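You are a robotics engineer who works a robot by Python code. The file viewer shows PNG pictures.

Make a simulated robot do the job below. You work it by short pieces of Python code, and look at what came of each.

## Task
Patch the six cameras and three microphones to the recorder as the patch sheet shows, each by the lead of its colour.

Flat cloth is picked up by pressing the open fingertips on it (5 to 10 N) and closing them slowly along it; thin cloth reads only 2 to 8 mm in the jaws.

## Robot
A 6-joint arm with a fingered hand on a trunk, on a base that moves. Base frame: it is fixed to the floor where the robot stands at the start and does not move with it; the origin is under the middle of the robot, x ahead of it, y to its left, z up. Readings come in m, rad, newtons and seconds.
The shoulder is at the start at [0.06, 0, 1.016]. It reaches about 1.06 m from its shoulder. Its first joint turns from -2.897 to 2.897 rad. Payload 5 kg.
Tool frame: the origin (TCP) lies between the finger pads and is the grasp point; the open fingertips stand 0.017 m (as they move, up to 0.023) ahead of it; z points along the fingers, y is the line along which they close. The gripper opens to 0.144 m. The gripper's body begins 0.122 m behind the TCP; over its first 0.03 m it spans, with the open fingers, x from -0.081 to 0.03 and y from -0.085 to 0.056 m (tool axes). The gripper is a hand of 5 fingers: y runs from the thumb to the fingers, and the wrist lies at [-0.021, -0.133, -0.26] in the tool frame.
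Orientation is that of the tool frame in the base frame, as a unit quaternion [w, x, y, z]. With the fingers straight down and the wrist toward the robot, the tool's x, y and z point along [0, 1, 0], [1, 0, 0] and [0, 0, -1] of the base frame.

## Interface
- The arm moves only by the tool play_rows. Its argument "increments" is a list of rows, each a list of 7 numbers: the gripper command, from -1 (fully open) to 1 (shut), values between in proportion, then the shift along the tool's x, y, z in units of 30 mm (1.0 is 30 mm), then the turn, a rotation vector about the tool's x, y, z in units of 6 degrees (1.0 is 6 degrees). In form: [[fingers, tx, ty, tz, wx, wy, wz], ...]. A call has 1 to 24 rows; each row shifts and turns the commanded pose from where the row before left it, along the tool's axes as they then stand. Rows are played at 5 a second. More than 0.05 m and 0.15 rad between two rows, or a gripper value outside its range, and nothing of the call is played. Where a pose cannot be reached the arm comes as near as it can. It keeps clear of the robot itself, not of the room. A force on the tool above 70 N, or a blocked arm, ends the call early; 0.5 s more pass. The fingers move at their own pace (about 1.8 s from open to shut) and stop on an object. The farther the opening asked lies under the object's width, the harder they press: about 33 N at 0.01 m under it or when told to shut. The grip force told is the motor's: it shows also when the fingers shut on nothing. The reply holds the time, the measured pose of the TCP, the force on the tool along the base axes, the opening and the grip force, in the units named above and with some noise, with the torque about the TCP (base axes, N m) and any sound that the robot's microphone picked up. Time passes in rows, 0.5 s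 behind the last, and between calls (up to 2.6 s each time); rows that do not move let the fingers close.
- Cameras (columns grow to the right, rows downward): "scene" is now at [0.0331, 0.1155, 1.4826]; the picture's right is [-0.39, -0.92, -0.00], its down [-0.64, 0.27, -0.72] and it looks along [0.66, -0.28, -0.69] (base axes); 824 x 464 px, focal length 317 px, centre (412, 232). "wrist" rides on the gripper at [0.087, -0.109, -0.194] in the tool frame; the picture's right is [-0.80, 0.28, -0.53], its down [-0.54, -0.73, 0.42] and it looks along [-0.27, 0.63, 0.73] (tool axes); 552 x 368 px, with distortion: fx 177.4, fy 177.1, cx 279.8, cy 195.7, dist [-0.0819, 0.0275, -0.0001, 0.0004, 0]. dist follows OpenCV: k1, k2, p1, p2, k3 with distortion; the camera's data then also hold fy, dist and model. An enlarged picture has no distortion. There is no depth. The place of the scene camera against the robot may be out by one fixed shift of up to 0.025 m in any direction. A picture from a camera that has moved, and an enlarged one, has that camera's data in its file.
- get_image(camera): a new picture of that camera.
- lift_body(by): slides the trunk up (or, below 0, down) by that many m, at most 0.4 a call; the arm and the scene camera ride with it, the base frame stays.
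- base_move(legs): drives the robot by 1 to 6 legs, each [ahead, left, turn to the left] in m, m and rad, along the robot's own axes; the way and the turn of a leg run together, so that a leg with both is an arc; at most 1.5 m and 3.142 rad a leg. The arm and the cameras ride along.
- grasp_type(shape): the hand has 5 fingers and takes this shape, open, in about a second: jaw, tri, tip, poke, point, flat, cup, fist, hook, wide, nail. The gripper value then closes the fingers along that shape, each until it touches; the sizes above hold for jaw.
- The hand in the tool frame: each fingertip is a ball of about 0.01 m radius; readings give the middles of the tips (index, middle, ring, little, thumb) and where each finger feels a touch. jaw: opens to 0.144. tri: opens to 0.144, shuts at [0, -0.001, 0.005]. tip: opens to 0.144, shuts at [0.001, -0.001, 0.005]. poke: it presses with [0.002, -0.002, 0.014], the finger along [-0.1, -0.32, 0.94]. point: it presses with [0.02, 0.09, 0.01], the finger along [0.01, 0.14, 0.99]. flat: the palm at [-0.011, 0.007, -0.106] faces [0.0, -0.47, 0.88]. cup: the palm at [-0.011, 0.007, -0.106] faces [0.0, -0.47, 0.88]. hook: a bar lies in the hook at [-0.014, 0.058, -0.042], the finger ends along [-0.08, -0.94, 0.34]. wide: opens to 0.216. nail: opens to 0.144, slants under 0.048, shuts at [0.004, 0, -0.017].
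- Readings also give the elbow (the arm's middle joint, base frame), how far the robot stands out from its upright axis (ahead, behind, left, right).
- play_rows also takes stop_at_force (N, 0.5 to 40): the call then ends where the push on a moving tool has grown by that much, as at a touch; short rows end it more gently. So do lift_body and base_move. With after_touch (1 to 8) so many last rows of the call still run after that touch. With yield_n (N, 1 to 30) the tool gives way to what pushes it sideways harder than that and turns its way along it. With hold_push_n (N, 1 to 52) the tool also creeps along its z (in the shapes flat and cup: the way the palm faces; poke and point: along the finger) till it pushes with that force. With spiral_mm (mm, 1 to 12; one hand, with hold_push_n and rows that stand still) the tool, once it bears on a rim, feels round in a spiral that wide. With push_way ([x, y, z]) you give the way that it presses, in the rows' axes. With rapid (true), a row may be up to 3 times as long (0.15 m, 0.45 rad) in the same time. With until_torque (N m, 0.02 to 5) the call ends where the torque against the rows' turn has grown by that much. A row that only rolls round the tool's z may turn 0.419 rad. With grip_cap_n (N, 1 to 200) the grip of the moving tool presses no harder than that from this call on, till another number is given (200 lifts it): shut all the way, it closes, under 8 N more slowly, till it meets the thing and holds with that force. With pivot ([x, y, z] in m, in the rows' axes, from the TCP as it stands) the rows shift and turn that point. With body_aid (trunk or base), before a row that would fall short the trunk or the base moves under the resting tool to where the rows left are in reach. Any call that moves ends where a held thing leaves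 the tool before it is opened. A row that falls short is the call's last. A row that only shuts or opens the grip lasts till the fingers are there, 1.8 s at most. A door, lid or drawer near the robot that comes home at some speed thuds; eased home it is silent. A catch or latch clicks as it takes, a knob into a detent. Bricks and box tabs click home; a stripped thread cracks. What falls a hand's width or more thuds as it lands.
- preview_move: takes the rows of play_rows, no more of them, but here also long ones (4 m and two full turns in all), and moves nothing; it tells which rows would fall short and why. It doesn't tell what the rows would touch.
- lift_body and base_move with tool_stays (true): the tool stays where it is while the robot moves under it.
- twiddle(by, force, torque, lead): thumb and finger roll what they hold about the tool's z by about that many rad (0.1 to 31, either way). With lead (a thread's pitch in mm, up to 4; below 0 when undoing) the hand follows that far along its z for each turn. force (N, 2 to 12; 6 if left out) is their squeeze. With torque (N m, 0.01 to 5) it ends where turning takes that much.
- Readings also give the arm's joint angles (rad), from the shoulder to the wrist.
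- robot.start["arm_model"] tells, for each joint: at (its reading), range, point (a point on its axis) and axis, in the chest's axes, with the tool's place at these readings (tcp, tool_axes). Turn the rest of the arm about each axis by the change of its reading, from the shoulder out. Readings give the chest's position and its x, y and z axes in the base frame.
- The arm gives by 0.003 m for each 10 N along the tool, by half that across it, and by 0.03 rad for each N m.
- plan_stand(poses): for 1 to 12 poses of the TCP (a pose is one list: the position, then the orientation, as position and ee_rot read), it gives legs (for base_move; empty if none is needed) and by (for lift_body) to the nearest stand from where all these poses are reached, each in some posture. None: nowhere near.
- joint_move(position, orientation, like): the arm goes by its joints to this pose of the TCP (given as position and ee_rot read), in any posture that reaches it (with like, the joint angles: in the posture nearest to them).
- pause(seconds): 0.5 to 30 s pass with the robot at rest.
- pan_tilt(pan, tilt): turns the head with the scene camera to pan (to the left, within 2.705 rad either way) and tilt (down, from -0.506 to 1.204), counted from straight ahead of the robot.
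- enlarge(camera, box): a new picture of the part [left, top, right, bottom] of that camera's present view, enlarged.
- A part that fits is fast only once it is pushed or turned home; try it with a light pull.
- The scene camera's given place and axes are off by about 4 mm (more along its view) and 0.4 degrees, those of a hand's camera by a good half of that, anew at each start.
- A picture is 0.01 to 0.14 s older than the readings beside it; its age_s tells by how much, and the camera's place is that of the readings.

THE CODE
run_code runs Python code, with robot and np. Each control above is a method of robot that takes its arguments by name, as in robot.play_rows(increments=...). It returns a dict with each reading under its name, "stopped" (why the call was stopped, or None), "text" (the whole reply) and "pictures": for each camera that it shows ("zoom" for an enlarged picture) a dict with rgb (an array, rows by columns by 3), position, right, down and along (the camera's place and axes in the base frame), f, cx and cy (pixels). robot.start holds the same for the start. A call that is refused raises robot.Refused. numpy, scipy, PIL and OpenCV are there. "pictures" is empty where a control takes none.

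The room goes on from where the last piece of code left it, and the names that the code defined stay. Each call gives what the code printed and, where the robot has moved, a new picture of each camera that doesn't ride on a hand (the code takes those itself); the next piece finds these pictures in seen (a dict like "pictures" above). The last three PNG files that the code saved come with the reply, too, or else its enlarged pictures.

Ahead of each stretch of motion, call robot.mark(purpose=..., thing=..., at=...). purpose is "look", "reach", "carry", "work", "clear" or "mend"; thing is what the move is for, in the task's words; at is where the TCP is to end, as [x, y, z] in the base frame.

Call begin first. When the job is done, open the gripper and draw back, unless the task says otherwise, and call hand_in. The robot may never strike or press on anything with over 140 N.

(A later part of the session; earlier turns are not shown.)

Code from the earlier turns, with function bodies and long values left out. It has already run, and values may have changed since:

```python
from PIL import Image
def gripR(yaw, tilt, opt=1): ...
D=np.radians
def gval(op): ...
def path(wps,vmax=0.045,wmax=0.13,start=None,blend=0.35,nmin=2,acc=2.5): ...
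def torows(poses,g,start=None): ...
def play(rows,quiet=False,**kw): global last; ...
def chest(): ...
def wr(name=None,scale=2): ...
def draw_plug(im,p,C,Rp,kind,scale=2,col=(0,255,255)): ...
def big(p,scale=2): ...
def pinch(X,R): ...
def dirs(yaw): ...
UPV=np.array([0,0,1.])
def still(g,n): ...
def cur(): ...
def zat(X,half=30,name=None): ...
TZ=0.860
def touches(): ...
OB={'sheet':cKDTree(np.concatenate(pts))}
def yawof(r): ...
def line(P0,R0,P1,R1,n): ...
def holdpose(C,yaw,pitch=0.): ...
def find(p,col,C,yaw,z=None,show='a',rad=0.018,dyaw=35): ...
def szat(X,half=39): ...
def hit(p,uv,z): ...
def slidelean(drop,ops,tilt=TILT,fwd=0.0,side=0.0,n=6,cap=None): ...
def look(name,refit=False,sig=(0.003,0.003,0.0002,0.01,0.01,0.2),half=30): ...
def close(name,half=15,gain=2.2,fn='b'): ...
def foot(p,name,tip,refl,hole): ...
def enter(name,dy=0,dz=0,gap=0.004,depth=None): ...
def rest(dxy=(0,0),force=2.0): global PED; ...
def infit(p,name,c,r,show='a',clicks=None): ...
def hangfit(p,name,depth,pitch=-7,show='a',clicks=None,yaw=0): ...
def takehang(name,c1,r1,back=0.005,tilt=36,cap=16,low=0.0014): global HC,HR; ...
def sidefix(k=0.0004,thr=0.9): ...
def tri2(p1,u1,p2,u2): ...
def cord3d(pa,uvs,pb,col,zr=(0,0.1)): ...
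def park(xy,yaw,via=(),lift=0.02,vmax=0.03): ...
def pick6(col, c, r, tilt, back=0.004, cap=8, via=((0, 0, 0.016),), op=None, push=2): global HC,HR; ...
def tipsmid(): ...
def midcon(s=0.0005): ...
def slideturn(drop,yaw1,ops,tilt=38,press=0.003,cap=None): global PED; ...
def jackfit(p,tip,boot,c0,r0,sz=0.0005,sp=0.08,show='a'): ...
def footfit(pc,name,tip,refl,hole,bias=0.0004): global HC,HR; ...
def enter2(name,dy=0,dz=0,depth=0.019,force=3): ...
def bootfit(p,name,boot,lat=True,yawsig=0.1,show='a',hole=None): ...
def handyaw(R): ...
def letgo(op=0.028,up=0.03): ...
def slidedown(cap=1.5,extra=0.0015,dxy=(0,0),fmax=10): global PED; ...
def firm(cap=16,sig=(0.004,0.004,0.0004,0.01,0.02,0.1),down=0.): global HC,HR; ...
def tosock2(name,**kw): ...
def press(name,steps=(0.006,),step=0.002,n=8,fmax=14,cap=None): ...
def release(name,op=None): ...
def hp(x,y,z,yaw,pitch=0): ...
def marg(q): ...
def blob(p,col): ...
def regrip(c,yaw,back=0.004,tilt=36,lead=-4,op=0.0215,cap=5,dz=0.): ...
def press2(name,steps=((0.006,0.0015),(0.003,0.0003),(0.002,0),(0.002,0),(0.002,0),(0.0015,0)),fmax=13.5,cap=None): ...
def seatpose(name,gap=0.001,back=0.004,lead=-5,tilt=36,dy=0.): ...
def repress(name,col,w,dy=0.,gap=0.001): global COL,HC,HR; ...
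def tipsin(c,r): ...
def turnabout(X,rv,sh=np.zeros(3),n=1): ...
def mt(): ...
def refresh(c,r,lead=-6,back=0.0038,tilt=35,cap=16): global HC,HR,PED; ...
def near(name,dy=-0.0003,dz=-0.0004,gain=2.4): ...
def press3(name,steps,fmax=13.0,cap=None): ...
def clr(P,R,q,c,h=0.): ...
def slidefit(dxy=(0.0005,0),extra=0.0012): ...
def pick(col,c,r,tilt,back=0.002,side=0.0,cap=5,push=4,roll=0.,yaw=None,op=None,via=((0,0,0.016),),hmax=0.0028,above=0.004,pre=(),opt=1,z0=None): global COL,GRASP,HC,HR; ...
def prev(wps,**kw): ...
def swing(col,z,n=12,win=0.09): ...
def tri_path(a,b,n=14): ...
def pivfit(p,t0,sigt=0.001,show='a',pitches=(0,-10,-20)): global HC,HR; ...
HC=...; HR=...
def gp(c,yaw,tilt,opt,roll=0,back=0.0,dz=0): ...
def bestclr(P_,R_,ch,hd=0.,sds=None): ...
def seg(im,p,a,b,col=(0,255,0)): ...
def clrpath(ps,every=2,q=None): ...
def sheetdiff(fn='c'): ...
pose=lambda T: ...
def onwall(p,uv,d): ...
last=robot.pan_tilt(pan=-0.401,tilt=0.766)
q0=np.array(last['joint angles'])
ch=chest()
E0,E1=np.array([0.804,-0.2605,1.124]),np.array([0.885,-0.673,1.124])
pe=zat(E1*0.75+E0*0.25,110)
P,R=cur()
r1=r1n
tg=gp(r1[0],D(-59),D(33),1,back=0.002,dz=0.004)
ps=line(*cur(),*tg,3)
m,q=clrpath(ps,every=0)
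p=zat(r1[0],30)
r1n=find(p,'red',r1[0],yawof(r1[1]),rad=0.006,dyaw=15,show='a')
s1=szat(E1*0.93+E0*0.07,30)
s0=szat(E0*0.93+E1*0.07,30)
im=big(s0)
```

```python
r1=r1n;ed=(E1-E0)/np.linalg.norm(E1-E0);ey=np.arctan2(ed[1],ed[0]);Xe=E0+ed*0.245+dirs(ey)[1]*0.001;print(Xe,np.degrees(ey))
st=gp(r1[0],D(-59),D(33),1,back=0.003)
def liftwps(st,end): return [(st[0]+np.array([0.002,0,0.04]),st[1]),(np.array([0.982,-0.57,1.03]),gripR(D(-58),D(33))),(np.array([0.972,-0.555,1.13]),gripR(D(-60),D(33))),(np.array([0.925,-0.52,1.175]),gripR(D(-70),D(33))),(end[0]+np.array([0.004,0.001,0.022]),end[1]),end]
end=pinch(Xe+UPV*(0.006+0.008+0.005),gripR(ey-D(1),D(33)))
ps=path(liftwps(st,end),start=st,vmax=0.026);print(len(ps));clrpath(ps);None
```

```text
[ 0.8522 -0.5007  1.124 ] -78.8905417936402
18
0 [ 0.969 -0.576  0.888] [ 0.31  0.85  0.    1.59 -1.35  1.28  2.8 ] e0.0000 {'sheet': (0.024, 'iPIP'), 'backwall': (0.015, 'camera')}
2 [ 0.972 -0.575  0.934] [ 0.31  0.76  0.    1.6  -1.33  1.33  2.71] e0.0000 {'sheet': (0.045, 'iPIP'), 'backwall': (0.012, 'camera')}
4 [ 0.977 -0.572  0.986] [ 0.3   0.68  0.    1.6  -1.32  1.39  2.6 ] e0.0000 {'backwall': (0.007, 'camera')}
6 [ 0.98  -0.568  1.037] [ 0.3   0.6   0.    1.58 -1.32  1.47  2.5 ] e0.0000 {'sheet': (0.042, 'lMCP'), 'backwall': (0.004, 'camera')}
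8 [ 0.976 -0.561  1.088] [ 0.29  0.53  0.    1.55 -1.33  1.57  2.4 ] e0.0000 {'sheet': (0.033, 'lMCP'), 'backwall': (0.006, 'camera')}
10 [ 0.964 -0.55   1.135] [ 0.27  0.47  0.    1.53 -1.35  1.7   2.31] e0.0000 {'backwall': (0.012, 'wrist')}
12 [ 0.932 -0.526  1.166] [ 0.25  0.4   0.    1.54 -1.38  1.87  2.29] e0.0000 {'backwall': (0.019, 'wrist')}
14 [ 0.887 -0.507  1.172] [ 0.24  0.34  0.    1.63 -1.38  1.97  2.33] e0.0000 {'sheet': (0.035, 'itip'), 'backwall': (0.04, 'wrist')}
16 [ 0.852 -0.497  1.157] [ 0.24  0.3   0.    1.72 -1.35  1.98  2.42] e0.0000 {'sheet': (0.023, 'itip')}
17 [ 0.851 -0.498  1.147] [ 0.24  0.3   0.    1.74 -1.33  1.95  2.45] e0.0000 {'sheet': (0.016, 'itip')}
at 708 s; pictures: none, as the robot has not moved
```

```python
pick('red',*r1,D(33),back=0.003,cap=6,op=0.026,yaw=D(-59),via=(),above=0.002,hmax=0.003,push=5)
P,R=cur();tipsin(P+R@HC,R@HR)
Cp=Xe+UPV*0.006;PED=(Cp,ey);end=holdpose(Cp+0.005*UPV,ey)
wps=[(P+np.array([0.001,0,0.04]),R),(np.array([0.974,-0.572,1.03]),gripR(D(-58),D(33))),(np.array([0.967,-0.556,1.13]),gripR(D(-60),D(33))),(np.array([0.925,-0.52,1.175]),gripR(D(-70),D(33))),(end[0]+np.array([0.004,0.001,0.022]),end[1]),end]
ps=path(wps,vmax=0.026);m,q=clrpath(ps,every=0);print(m,len(ps))
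if min(v[0] for v in m.values())>0.005:
    robot.mark(purpose='carry',thing='red plug, rested on the sheet edge for a deeper grip',at=list(map(float,end[0])))
    r_=play(torows(ps,1));touches()
    wr();p=zat(Cp,40);P,R=cur();im=np.clip(big(p)*1.4,0,255).astype(np.uint8);draw_plug(im,p,P+R@HC,R@HR,'h');seg(im,p,Xe-ed*0.05,Xe+ed*0.08,(255,0,255));Image.fromarray(im).save('b.png');print('over edge',((P+R@HC-Cp)*1000).round(1))
```

```text
ikerr 0.0000 maxdj 0.01 q [ 0.31  0.86  0.    1.59 -1.35  1.27  2.81] j2min 0.86 {'sheet': (0.02, 'iPIP', 1), 'backwall': (0.009, 'camera', 0), 'table': (0.022, 'iDIP', 1)}
   tips [[0.9491, -0.5907, 0.8718], [0.9905, -0.5656, 0.8745]] touch [(4, [0.9927, -0.5637, 0.86])]
   pinch height 0.0140 xy error [0.1 0.2]
   tips [[0.9556, -0.5875, 0.8733], [0.9885, -0.568, 0.8752]] touch [(0, [0.9628, -0.584, 0.8723]), (4, [0.9841, -0.5706, 0.8661])]
   grip 5.5 [0.0008, 0.0172, 0.0052] [0.0018, -0.021, 0.0038]
red centre [ 0.9724 -0.5807  0.8663] yaw,pitch(down+),roll [-59.   -0.5  -0.9] n [401] rms mm [0.26] moved mm [-0.1  0.2  0.3]
   tips mid in plug [-2.8  1.1  8.4]
   tips in plug (index, thumb) [[-2.9, -18.0, 7.2], [-2.7, 20.2, 9.7]] grip 5.5
{'sheet': (0.016, 'itip', 17), 'panel': (0.097, 'wrist', 0), 'lamp': (0.223, 'fore0.6', 13), 'backwall': (0.011, 'camera', 5), 'sidewall': (0.12, 'itip', 0)} 18
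t 715.7 | position [0.8505, -0.4938, 1.1442] | ee_rot [0.172, 0.739, -0.612, 0.223] | ft_force [0.5, 0.0, 0.0] | ft_torque [0.01, -0.01, 0.0] | opening 0.0177 | finger_force 5.9 | joint angles [0.244, 0.281, 0.0, 1.759, -1.311, 1.916, 2.461]
   > touch: [[0.0009, 0.0094, 0.0066], -, -, -, [-0.0003, -0.0112, 0.0069]]
   > joints allow a turn about the tool's z of: [0.873, -2.618]
   tips [0.0008, 0.0172, 0.0052] [0.0018, -0.021, 0.0038] stopped: None
   tips [[0.8344, -0.5005, 1.1399], [0.8718, -0.4933, 1.1424]] touch [(0, [0.8422, -0.4998, 1.139]), (4, [0.8623, -0.495, 1.1384])]
over edge [0.5 0.6 3.4]
at 717 s; pictures: scene, a.png, b.png
```

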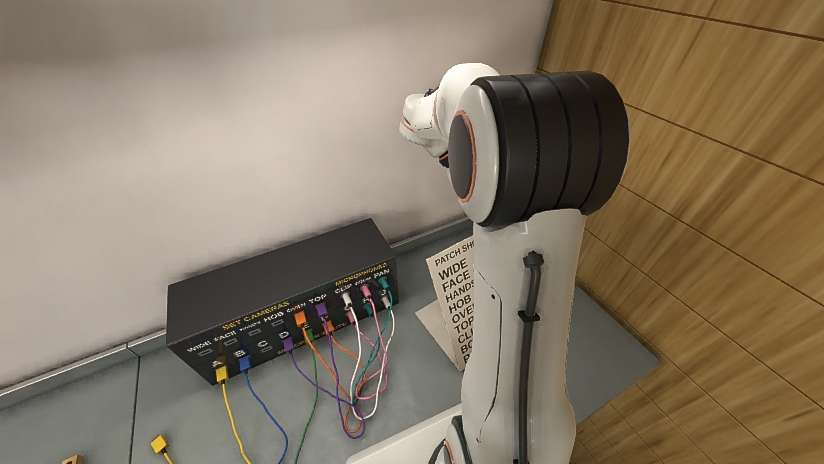

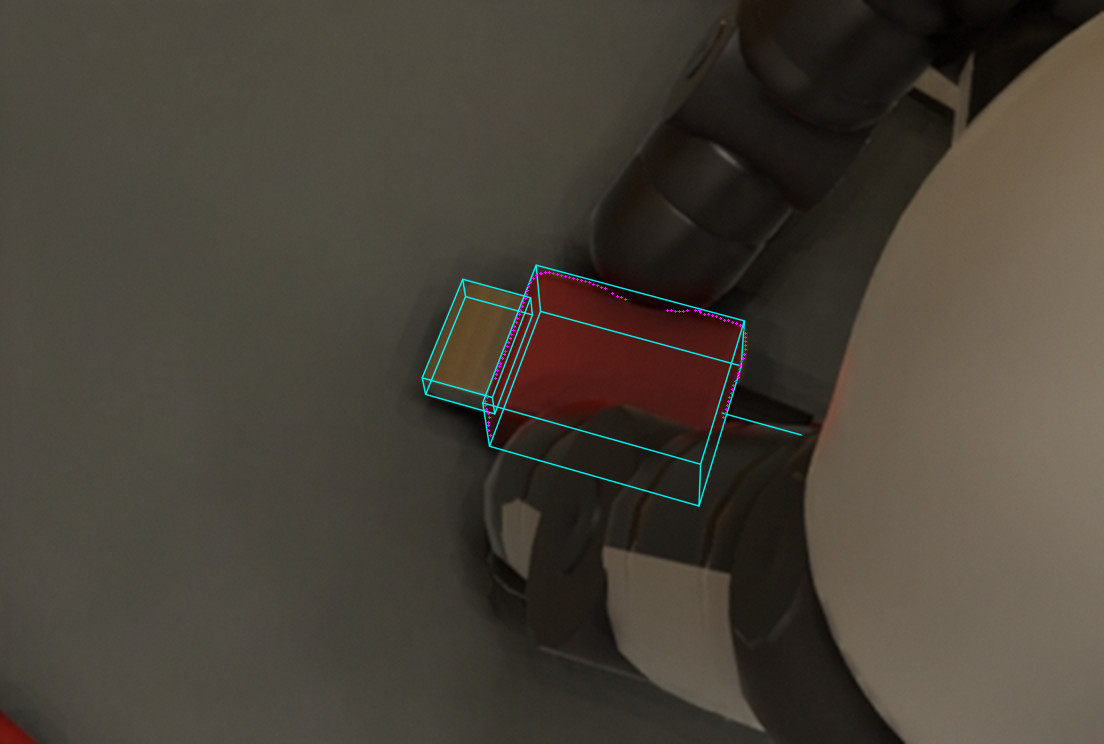

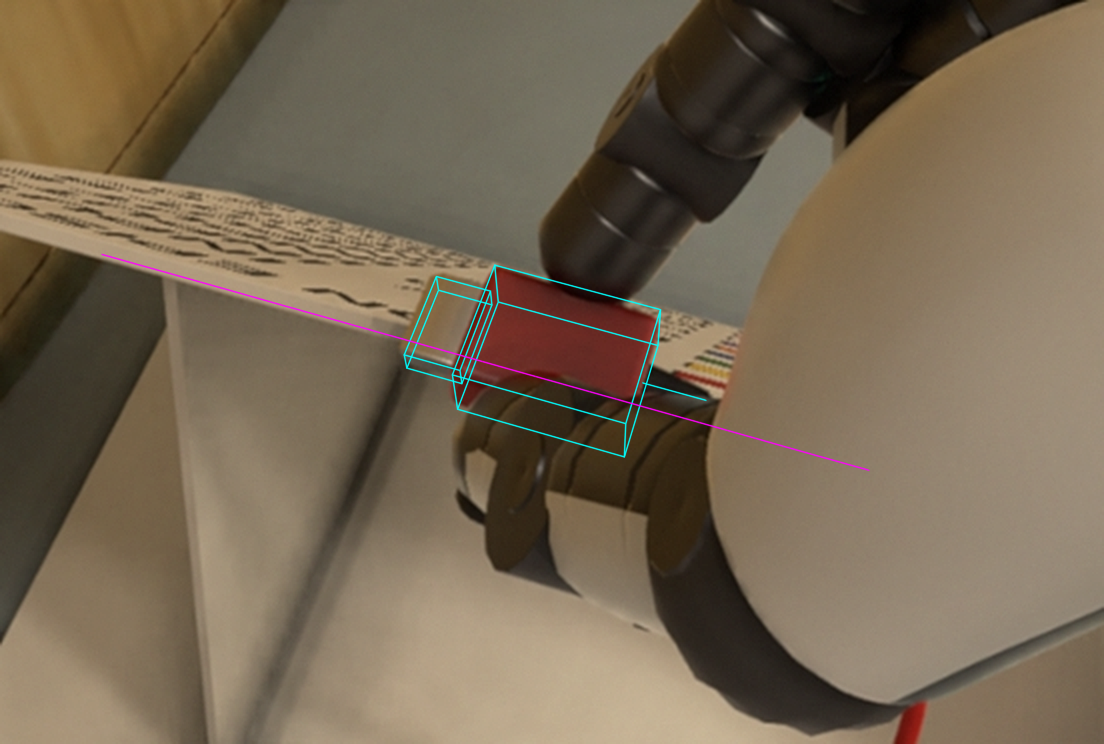

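```python
h,F=rest(dxy=(0,-0.0011),force=1.5)
P,R=cur();zc=(P+R@HC)[2];print('plug axis z',zc,PED[0][2])
if abs(zc-PED[0][2])<0.004:
    PED=(np.r_[PED[0][:2],np.clip(zc,PED[0][2]-0.0015,PED[0][2]+0.001)],PED[1])
    c,r=slidefit(dxy=(0,0),extra=0.0003)
sheetdiff();None
```

```text
rest: stopped True pinch above axis mm 8.4 Fz -0.7 tips [0.0019, 0.0111, 0.0042] [0.001, -0.0148, 0.0019]
plug axis z 1.130717154535537 1.1300000000000001
   tips [[0.845, -0.5016, 1.1301], [0.8597, -0.4969, 1.1304]] touch [(0, [0.8505, -0.5015, 1.1252]), (4, [0.8523, -0.4975, 1.1245])]
   stopped False F [-0.6, -0.2, 7.4] grip 1.6 tips above axis mm -0.5
[0.0013, 0.0054, 0.0061] [-0.0002, -0.0099, 0.0051] 0.0
red centre [ 0.8532 -0.5023  1.1307] yaw,pitch(down+),roll [-78.7   0.   -0. ] n [0] rms mm [-1] moved mm [ 0.  -0.3  0. ]
   tips in plug (index, thumb) [[-3.1, -7.4, -0.9], [-4.9, 7.9, -0.6]] grip 1.6
at 721 s; pictures: scene, a.png, c.png
```

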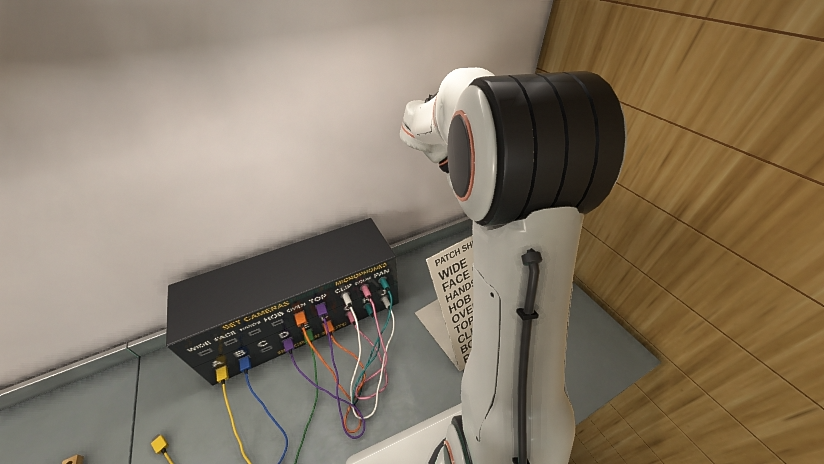

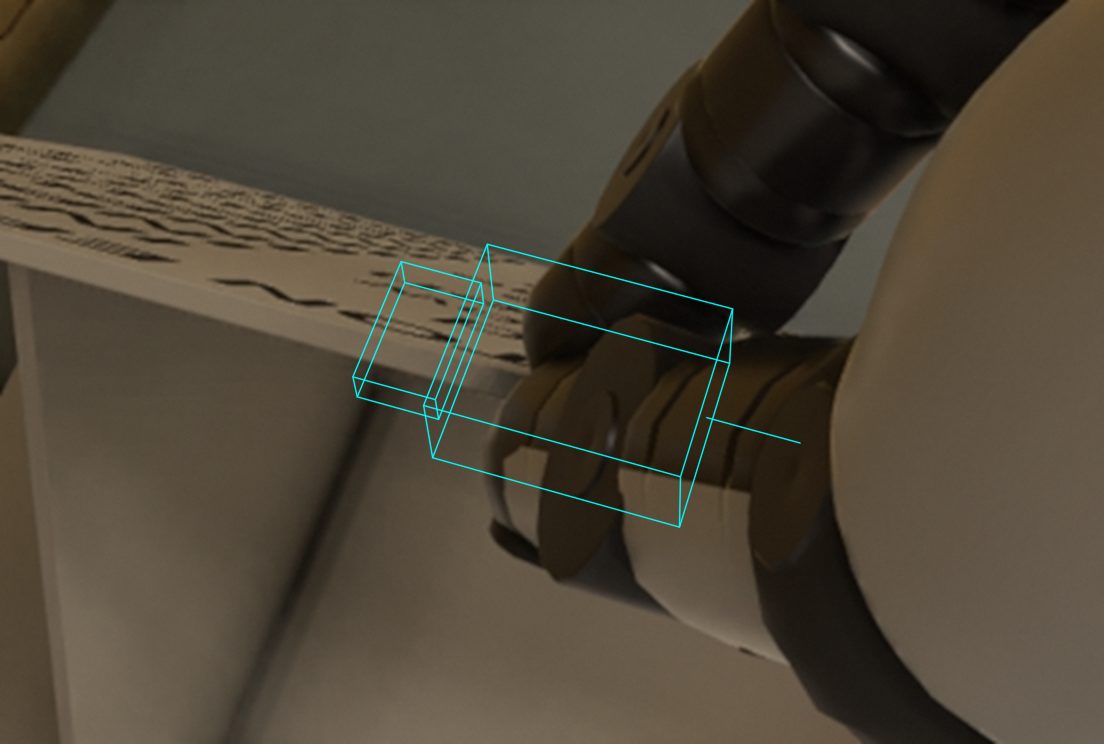

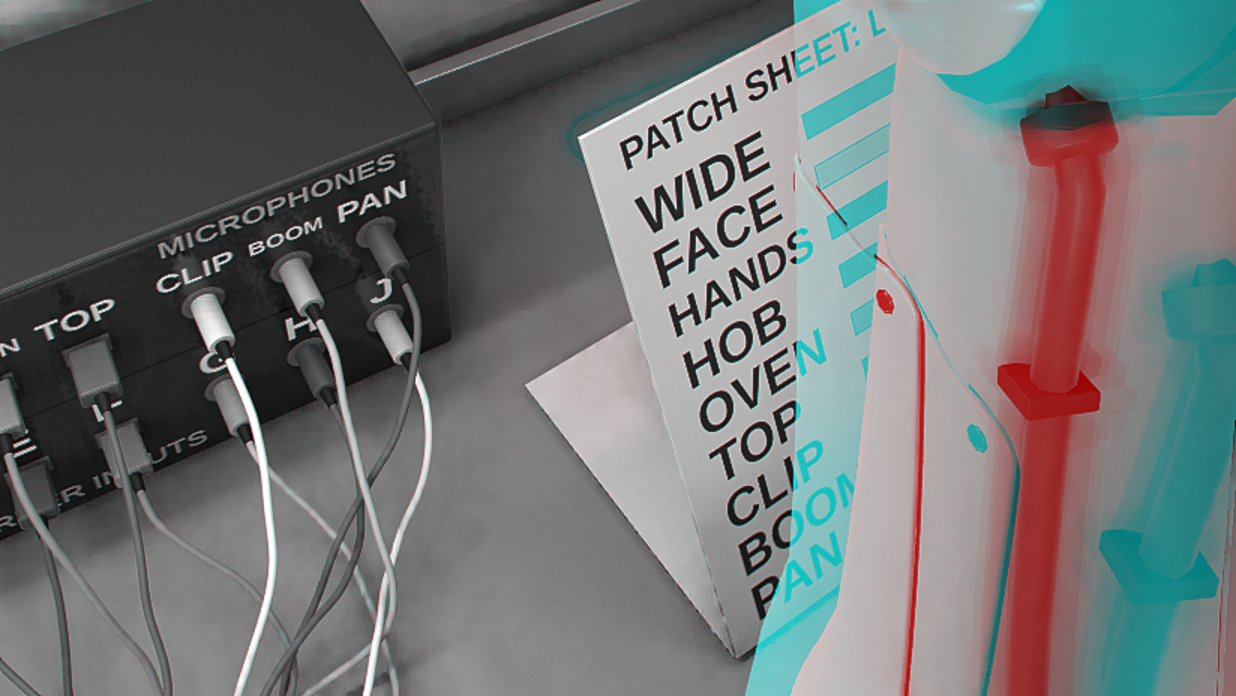

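```python
P,R=cur();robot.mark(purpose='mend',thing='red plug that fell behind the patch sheet',at=[0.93,-0.49,1.18])
ps=path([(P+0.03*UPV,R),(np.array([0.925,-0.49,1.18]),gripR(D(-62),D(30)))],vmax=0.02);m,q=clrpath(ps,every=0);print(m)
r_=play(torows(ps,gval(0.03)));wr();wr('a')
p=zat(np.array([0.95,-0.48,0.866]),85);Image.fromarray(np.clip(big(p)*1.6,0,255).astype(np.uint8)).save('b.png')
```

```text
{'sheet': (0.014, 'itip', 0), 'panel': (0.204, 'palm', 0), 'lamp': (0.218, 'fore0.5', 6), 'backwall': (0.041, 'wrist', 6), 'sidewall': (0.21, 'itip', 6)}
t 722.3 | position [0.9255, -0.4907, 1.1767] | ee_rot [0.134, 0.83, -0.497, 0.217] | ft_force [1.2, 0.3, -0.9] | ft_torque [0.03, 0.04, -0.01] | opening 0.03 | finger_force 0.0 | joint angles [0.201, 0.311, 0.0, 1.627, -1.349, 1.85, 2.208]
   > joints allow a turn about the tool's z of: [1.396, -5.585]
   tips [-0.0002, 0.0241, 0.006] [0.0002, -0.0257, 0.0037] stopped: None
at 722 s; pictures: scene, a.png, b.png
```

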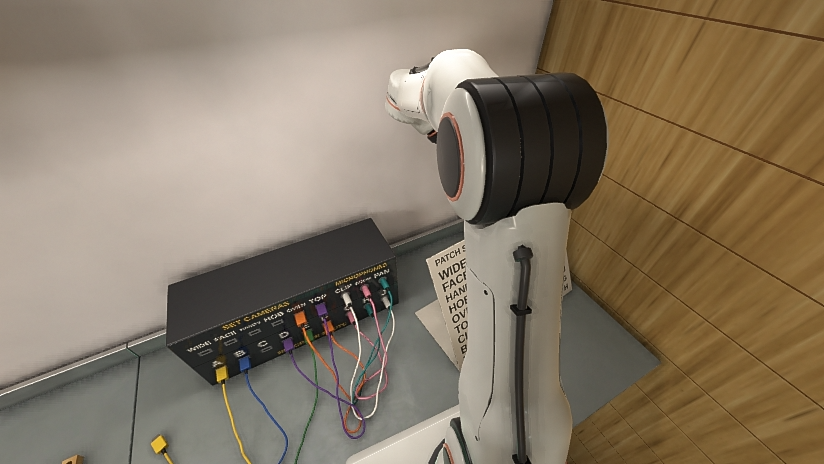

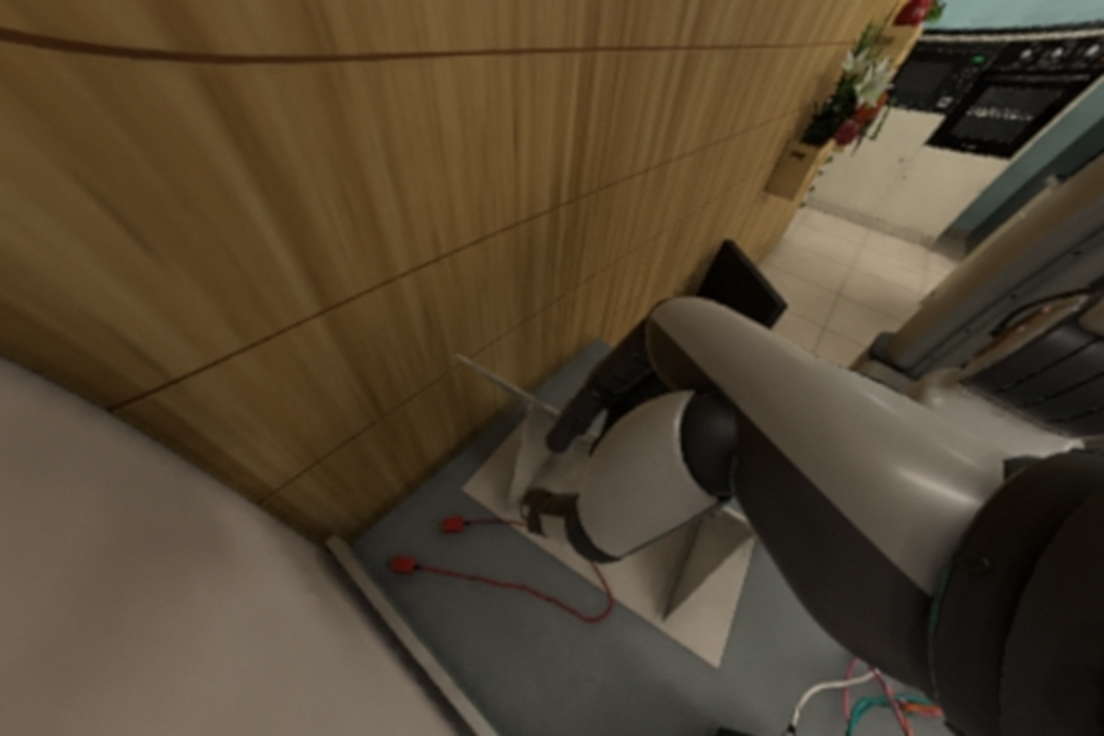

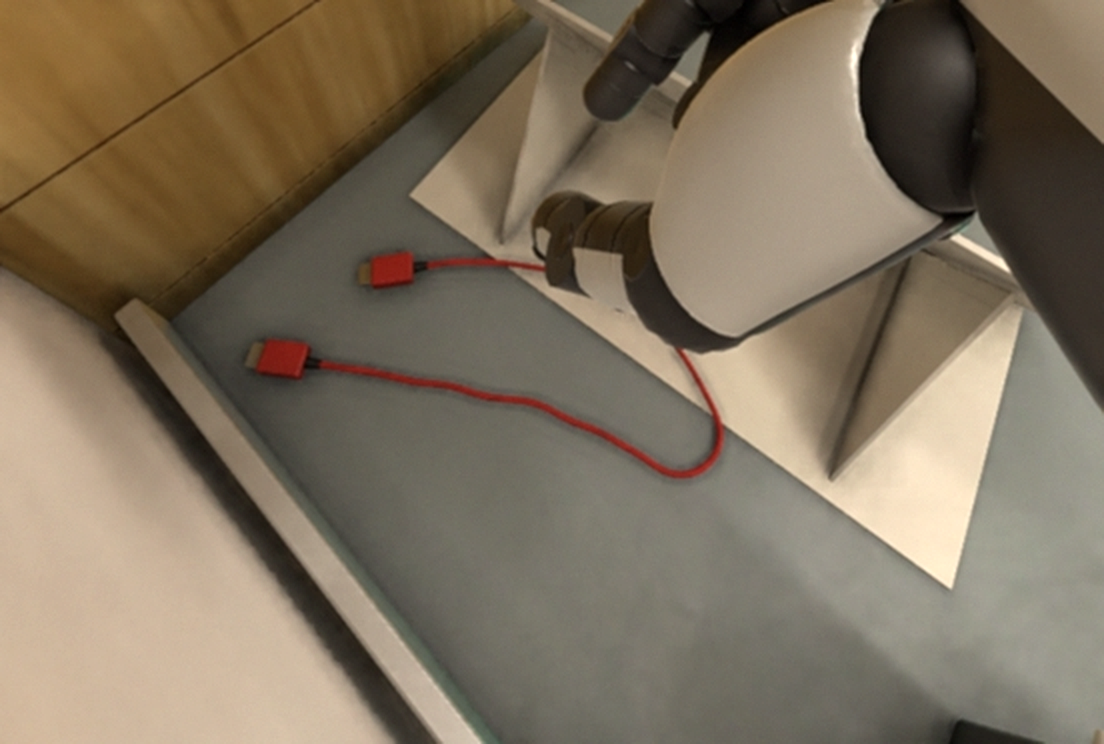

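```python
for uv,uv2 in(((392,270),(360,275)),((283,358),(250,355))):
    A=hit(p,uv,0.872);B_=hit(p,uv2,0.868);print(A,np.degrees(np.arctan2(*(B_-A)[[1,0]])))
A1=hit(p,(392,270),0.872);A2=hit(p,(283,358),0.872)
p2=zat((A1+A2)/2,32);ra=find(p2,'red',A1,D(-42),rad=0.008,dyaw=25,show='a');rb=find(p2,'red',A2,D(-52),rad=0.008,dyaw=25,show='b')
```

```text
[ 0.9683 -0.6245  0.872 ] -38.848443127840184
[ 1.0494 -0.6258  0.872 ] -51.52018650382701
   coarse score 0.99 moved mm [-0.7 -1.7  0. ]
red centre [ 0.9677 -0.6262  0.866 ] yaw,pitch(down+),roll [-35.1  -0.   -0. ] n [361] rms mm [0.19] moved mm [ 0.1  0.1 -0. ]
   coarse score 0.95 moved mm [ 0.4 -1.5  0. ]
red centre [ 1.0496 -0.6269  0.866 ] yaw,pitch(down+),roll [-51.5  -0.   -0. ] n [259] rms mm [0.16] moved mm [-0.4  0.2 -0. ]
at 722 s; pictures: a.png, b.png
```

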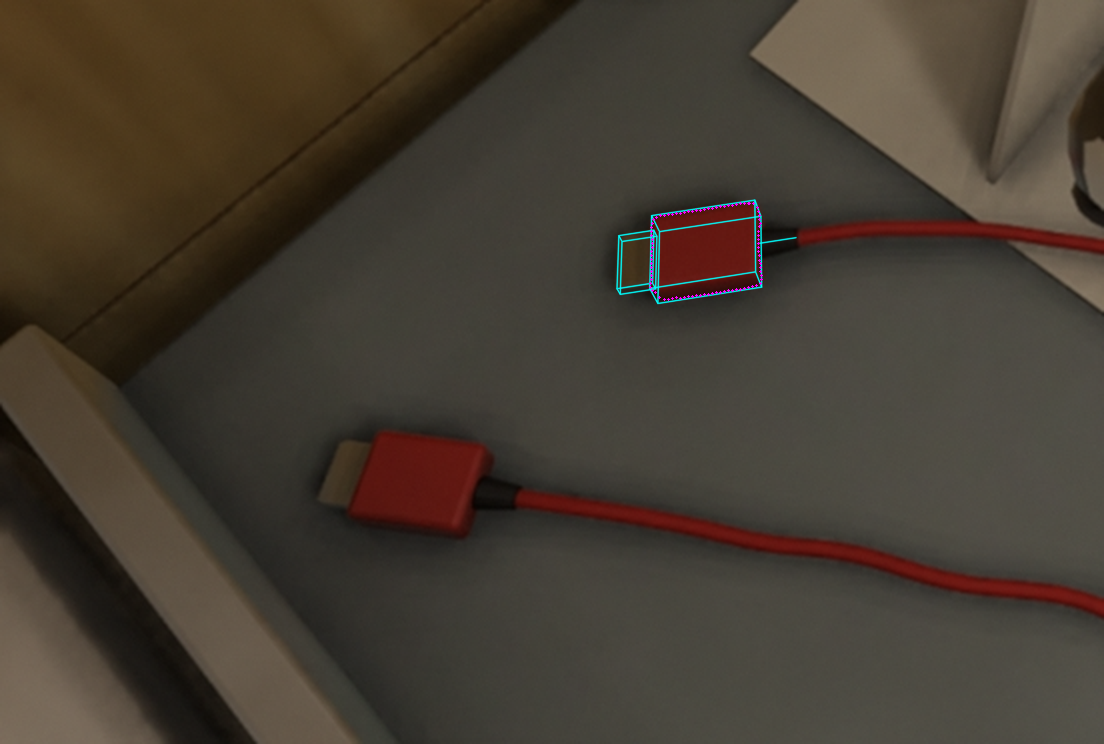

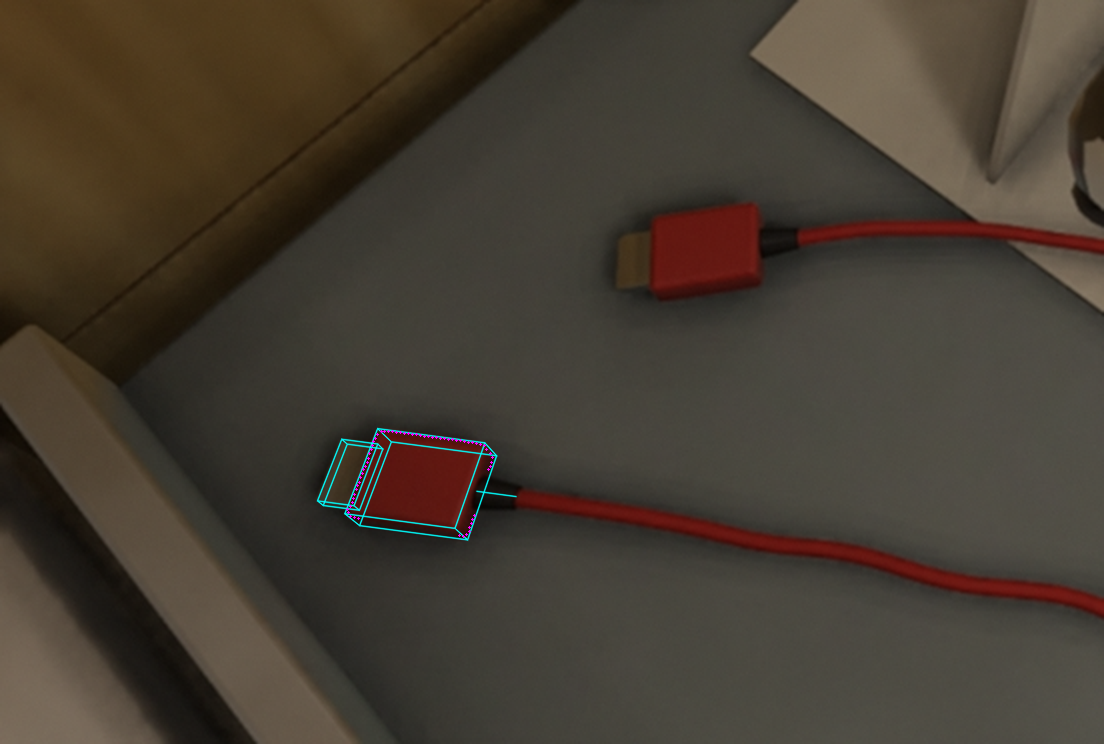

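```python
q0=np.array([0.35,0.87,0,1.6,-1.45,1.1,2.8]);ch=chest()
for nm,(cc,rr),dz in(('ra',ra,0.0),('ra ped',ra,0.004),('rb',rb,0.0),('rb ped',rb,0.004)):
    print(nm)
    for yw in((-55,-48,-42,-35,-28) if nm[1]=='a' else (-45,-40,-35,-30,-25)):
        s=''
        for tl in((12,17,22,27,32) if nm[1]=='a' else (34,37,40,43,46)):
            P_,R_=gp(cc,D(yw),D(tl),1,back=0.003,dz=dz);q,e,o,pts=clr(P_,R_,q0,*ch)
            s+=' | t%d %3.0f%-5s %3.0f j7 %.2f%s'%(tl,o['sheet'][0]*1000,o['sheet'][1][:4],o['backwall'][0]*1000,q[6],'!' if e>1e-3 else ' ')
        print(yw,s)
```

```text
ra
-55  | t12  13rPIP  -11 j7 2.11  | t17   9rPIP   -2 j7 2.27  | t22   5rPIP    8 j7 2.43  | t27   2rPIP   18 j7 2.60  | t32  -0rPIP   28 j7 2.76 
-48  | t12  11lPIP   -8 j7 2.11  | t17   6rMCP    4 j7 2.27  | t22   0rMCP   16 j7 2.45  | t27  -2rMCP   28 j7 2.63  | t32  -6rPIP   40 j7 2.81 
-42  | t12   3lMCP   -3 j7 2.10  | t17   1lPIP   10 j7 2.28  | t22  -4rMCP   24 j7 2.46  | t27 -11rMCP   37 j7 2.65  | t32  -9rMCP   51 j7 2.85 
-35  | t12  -5lMCP    4 j7 2.10  | t17 -11lMCP   19 j7 2.28  | t22  -9lPIP   34 j7 2.48  | t27  -6lPIP   49 j7 2.69  | t32 -16fore   64 j7 2.91 
-28  | t12  -1lMCP   12 j7 2.09  | t17  -7lMCP   29 j7 2.29  | t22 -12lMCP   45 j7 2.51  | t27 -15fore   62 j7 2.74  | t32 -29fore   78 j7 2.98 
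ra ped
-55  | t12  14rPIP  -11 j7 2.10  | t17  10rPIP   -2 j7 2.26  | t22   7rPIP    8 j7 2.43  | t27   4rPIP   18 j7 2.59  | t32   1rPIP   28 j7 2.76 
-48  | t12  12lPIP   -8 j7 2.10  | t17   7rMCP    4 j7 2.27  | t22   2rMCP   16 j7 2.44  | t27  -1rMCP   28 j7 2.62  | t32  -4rPIP   40 j7 2.80 
-42  | t12   4lMCP   -3 j7 2.10  | t17   2lPIP   10 j7 2.27  | t22  -2rMCP   24 j7 2.45  | t27  -9rMCP   37 j7 2.65  | t32  -9rMCP   51 j7 2.84 
-35  | t12  -3lMCP    4 j7 2.09  | t17 -10lMCP   19 j7 2.27  | t22  -9lPIP   34 j7 2.47  | t27  -6lPIP   49 j7 2.68  | t32 -13fore   64 j7 2.90 
-28  | t12  -0lMCP   12 j7 2.08  | t17  -7lMCP   29 j7 2.28  | t22 -12lMCP   45 j7 2.50  | t27 -15fore   62 j7 2.73  | t32 -30fore   78 j7 2.97 
rb
-45  | t34  43fore  -31 j7 2.70  | t37  37fore  -24 j7 2.81  | t40  31fore  -17 j7 2.91  | t43  27fore   -9 j7 3.00! | t46  29fore   -2 j7 3.00!
-40  | t34  35fore  -22 j7 2.74  | t37  29fore  -13 j7 2.85  | t40  22fore   -5 j7 2.96  | t43  22fore    3 j7 3.00! | t46  24fore   10 j7 3.00!
-35  | t34  29fore  -12 j7 2.78  | t37  22fore   -3 j7 2.90  | t40  16fore    6 j7 3.00! | t43  18fore   15 j7 3.00! | t46  20fore   16 j7 3.00!
-30  | t34  18fore   -1 j7 2.82  | t37   9fore    8 j7 2.95  | t40   9fore   17 j7 3.00! | t43  12fore   17 j7 3.00! | t46  14lMCP   17 j7 3.00!
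-25  | t34   8fore   10 j7 2.87  | t37   0fore   19 j7 3.00! | t40   3fore   19 j7 3.00! | t43   6fore   19 j7 3.00! | t46   9fore   19 j7 3.00!
rb ped
-45  | t34  45fore  -31 j7 2.69  | t37  39fore  -24 j7 2.80  | t40  33fore  -17 j7 2.91  | t43  28fore   -9 j7 3.00  | t46  31fore   -2 j7 3.00!
-40  | t34  37fore  -22 j7 2.73  | t37  31fore  -13 j7 2.84  | t40  25fore   -5 j7 2.96  | t43  23fore    3 j7 3.00! | t46  25fore   10 j7 3.00!
-35  | t34  31fore  -12 j7 2.77  | t37  23fore   -3 j7 2.89  | t40  17fore    6 j7 3.00! | t43  20fore   15 j7 3.00! | t46  22fore   16 j7 3.00!
-30  | t34  20fore   -1 j7 2.81  | t37  11fore    8 j7 2.94  | t40  10fore   17 j7 3.00! | t43  13fore   17 j7 3.00! | t46  15lMCP   17 j7 3.00!
-25  | t34  10fore   10 j7 2.86  | t37   2fore   19 j7 3.00  | t40   4fore   19 j7 3.00! | t43   7fore   19 j7 3.00! | t46  10fore   19 j7 3.00!
at 722 s; pictures: none, as the robot has not moved
```

```python
c,r=ra;a,lf=dirs(yawof(r));I0=c-0.007*a-0.022*lf;I0[2]=TZ+0.0138
def ipose(T,yw,tl,op): Rg=gripR(D(yw),D(tl));return (T-Rg@np.array([0.001,op/2+0.0095,0.0058]),Rg)
out=[]
for yw in(-60,-55,-50,-45,-40):
    for tl in(18,22,26,30,34):
        q,e,o,pts=clr(*ipose(I0,yw,tl,0.048),q0,*ch);out.append((min(o['sheet'][0],o['backwall'][0]+0.004),yw,tl,o['sheet'],o['backwall']))
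for x in sorted(out,key=lambda x:-x[0])[:6]: print(x)
print('index to rib',OB['sheet'].query(I0+0.006*UPV))
for d in(0.02,0.025,0.03,0.035):
    for yw in(-33,-38,-43,-48):
        q,e,o,pts=clr(*gp(c+d*lf,D(yw),D(35),1,back=0.003),q0,*ch);print(d,yw,o['sheet'],o['backwall'],q[6].round(2),end=' | ')
    print()
```

```text
(0.015, -60, 34, (0.015, 'rPIP'), (0.011, 'camera'))
(0.012, -55, 30, (0.012, 'rPIP'), (0.013, 'camera'))
(0.01, -55, 34, (0.01, 'rPIP'), (0.02, 'camera'))
(0.009000000000000001, -55, 26, (0.014, 'rPIP'), (0.005, 'camera'))
(0.009, -50, 26, (0.009, 'rPIP'), (0.013, 'camera'))
(0.008, -60, 30, (0.017, 'rPIP'), (0.004, 'camera'))
index to rib (0.034243054056257806, 8681)
0.02 -33 (-0.015, 'fore0.2') (0.064, 'camera') 3.0 | 0.02 -38 (-0.005, 'fore0.2') (0.054, 'camera') 2.99 | 0.02 -43 (0.003, 'rPIP') (0.044, 'camera') 2.95 | 0.02 -48 (0.009, 'rPIP') (0.034, 'camera') 2.91 | 
0.025 -33 (-0.012, 'fore0.2') (0.061, 'camera') 3.0 | 0.025 -38 (-0.002, 'fore0.2') (0.051, 'camera') 2.99 | 0.025 -43 (0.008, 'rPIP') (0.041, 'camera') 2.95 | 0.025 -48 (0.014, 'rPIP') (0.031, 'camera') 2.9 | 
0.03 -33 (-0.01, 'fore0.2') (0.058, 'camera') 3.0 | 0.03 -38 (0.001, 'fore0.2') (0.047, 'camera') 2.99 | 0.03 -43 (0.013, 'rPIP') (0.037, 'camera') 2.94 | 0.03 -48 (0.019, 'rPIP') (0.028, 'camera') 2.9 | 
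0.035 -33 (-0.008, 'fore0.2') (0.055, 'camera') 3.0 | 0.035 -38 (0.004, 'fore0.2') (0.044, 'camera') 2.98 | 0.035 -43 (0.015, 'fore0.3') (0.034, 'camera') 2.94 | 0.035 -48 (0.023, 'rPIP') (0.024, 'camera') 2.9 |
at 722 s; pictures: none, as the robot has not moved
```

```python
I0=c-0.0095*a-0.0225*lf;I0[2]=TZ+0.0140;p0=ipose(I0,-55,31,0.046)
wps=[(np.array([0.968,-0.55,1.13]),gripR(D(-56),D(31))),(np.array([0.976,-0.585,1.02]),gripR(D(-55),D(31))),(p0[0]+np.array([0.002,0.008,0.04]),p0[1]),(p0[0]+0.014*UPV,p0[1])]
ps=path(wps,vmax=0.026);m,q=clrpath(ps,every=0);print(m,len(ps))
if min(v[0] for v in m.values())>0.005:
    robot.mark(purpose='mend',thing='red plug, pushed clear of the sheet rib',at=list(map(float,p0[0])))
    r_=play(torows(ps,gval(0.046)));touches();wr();wr('b')
    p=zat(c+0.01*lf,40);ra=find(p,'red',c,yawof(r),rad=0.005,dyaw=10,show='a')
```

```text
{'sheet': (0.014, 'rPIP', 14), 'panel': (0.141, 'fore0.2', 14), 'lamp': (0.221, 'fore0.6', 0), 'backwall': (0.011, 'camera', 7), 'sidewall': (0.076, 'iDIP', 14)} 15
t 725.8 | position [0.9736, -0.6181, 0.8926] | ee_rot [0.123, 0.853, -0.446, 0.241] | ft_force [0.3, 0.9, -0.2] | ft_torque [0.02, 0.04, 0.0] | opening 0.0453 | finger_force 0.0 | joint angles [0.393, 0.845, 0.0, 1.56, -1.354, 1.194, 2.702]
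   > joints allow a turn about the tool's z of: [1.396, -1.396]
   tips [0.0001, 0.0332, 0.0056] [-0.0004, -0.0341, 0.0046] stopped: None
   tips [[0.9481, -0.6395, 0.8877], [1.0028, -0.6003, 0.8886]] touch []
   coarse score 0.99 moved mm [ 0.1 -0.1  0. ]
red centre [ 0.9675 -0.6258  0.866 ] yaw,pitch(down+),roll [-35.2   0.    0. ] n [457] rms mm [0.11] moved mm [-0.5  0.2  0. ]
at 726 s; pictures: scene, b.png, a.png
```

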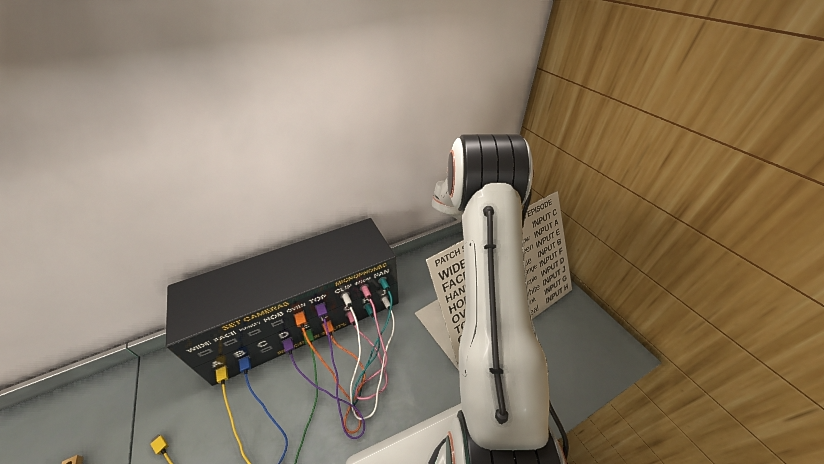

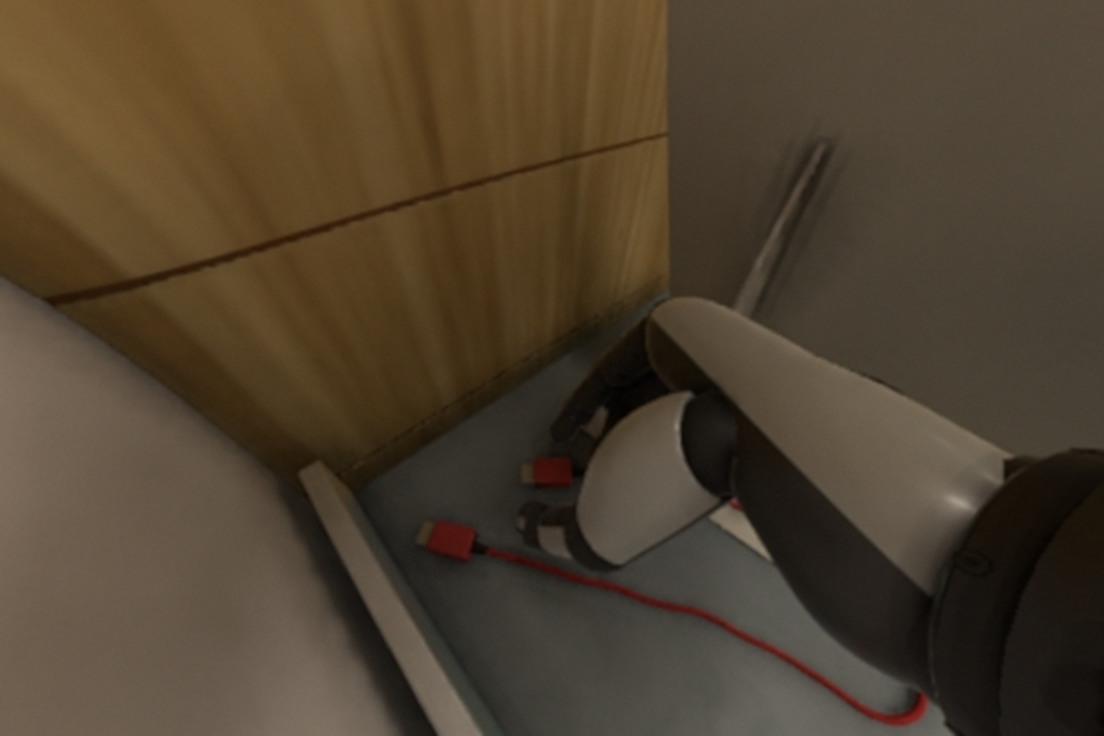

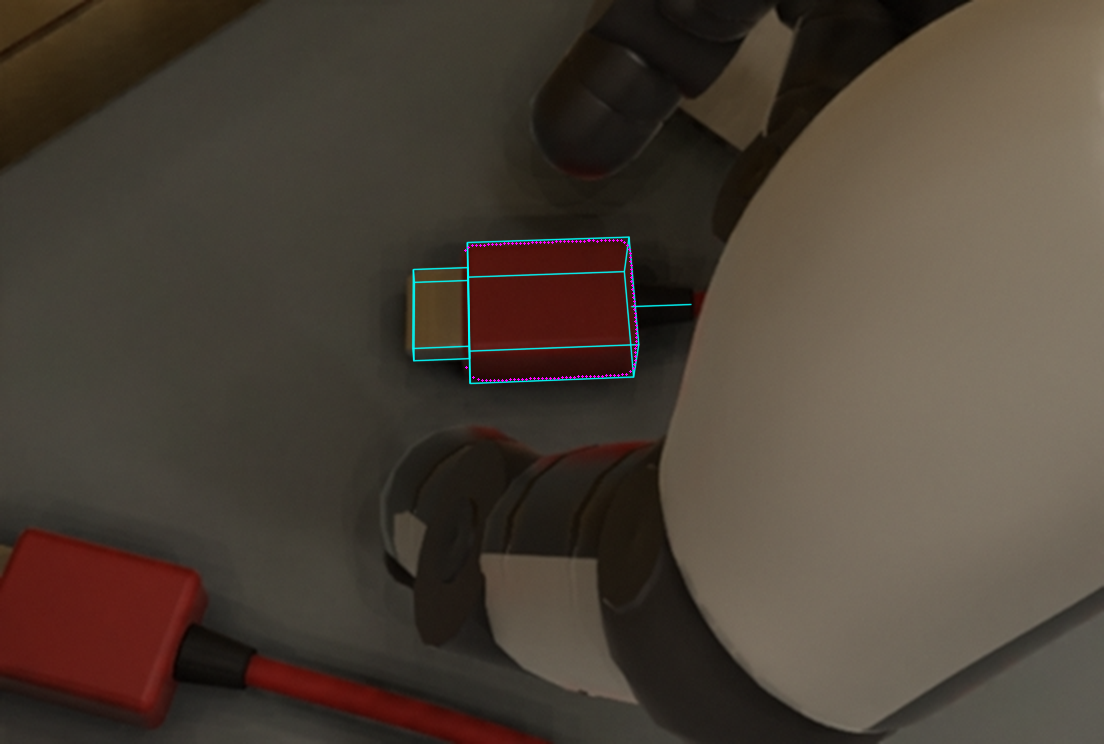

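```python
I1=I0+0.033*dirs(D(34))[0];p1=ipose(I1,-43,33,0.029)
ps=line(*cur(),*p0,3);ps2=line(*p0,*p1,6);m,q=clrpath(ps+ps2,every=0);print(m)
if min(v[0] for v in m.values())>0.005:
    r_=play(torows(ps+ps2,[gval(0.046)]*3+[gval(o) for o in np.linspace(0.043,0.029,6)]),stop_at_force=4);touches();wr();wr('b')
    p=zat(c+0.03*dirs(D(34))[0],36);ra=find(p,'red',c+0.029*dirs(D(34))[0],D(-35),rad=0.01,dyaw=25,show='a');tipsin(*ra)
    p=zat(rb[0],30);rb=find(p,'red',rb[0],yawof(rb[1]),rad=0.008,dyaw=20,show='c')
```

```text
{'sheet': (0.009, 'rPIP', 2), 'panel': (0.114, 'fore0.1', 8), 'lamp': (0.269, 'fore1.0', 8), 'backwall': (0.018, 'camera', 0), 'sidewall': (0.076, 'iDIP', 0)}
t 728.1 | position [0.9878, -0.6011, 0.8778] | ee_rot [0.104, 0.892, -0.351, 0.264] | ft_force [-0.2, 0.5, 1.0] | ft_torque [0.02, -0.01, 0.01] | opening 0.0335 | finger_force 1.3 | joint angles [0.377, 0.81, 0.0, 1.7, -1.51, 1.011, 2.841]
   > joints allow a turn about the tool's z of: [1.745, -1.047]
   tips [-0.0006, 0.026, 0.006] [-0.0001, -0.0269, 0.0037] stopped: None
   tips [[0.9721, -0.622, 0.8724], [1.0075, -0.5827, 0.8746]] touch []
   coarse score 0.97 moved mm [-4.7  3.3  0. ]
red centre [ 0.9871 -0.6064  0.866 ] yaw,pitch(down+),roll [-21.1   0.   -0. ] n [506] rms mm [0.11] moved mm [ 0.   0.2 -0. ]
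   tips in plug (index, thumb) [[-8.5, -19.7, 6.0], [10.5, 29.7, 8.2]] grip 1.3
   coarse score 0.88 moved mm [0.5 0.9 0. ]
red centre [ 1.05   -0.6257  0.866 ] yaw,pitch(down+),roll [-53.2  -0.   -0. ] n [419] rms mm [0.08] moved mm [-0.3  0.1  0. ]
at 728 s; pictures: scene, b.png, a.png, c.png
```

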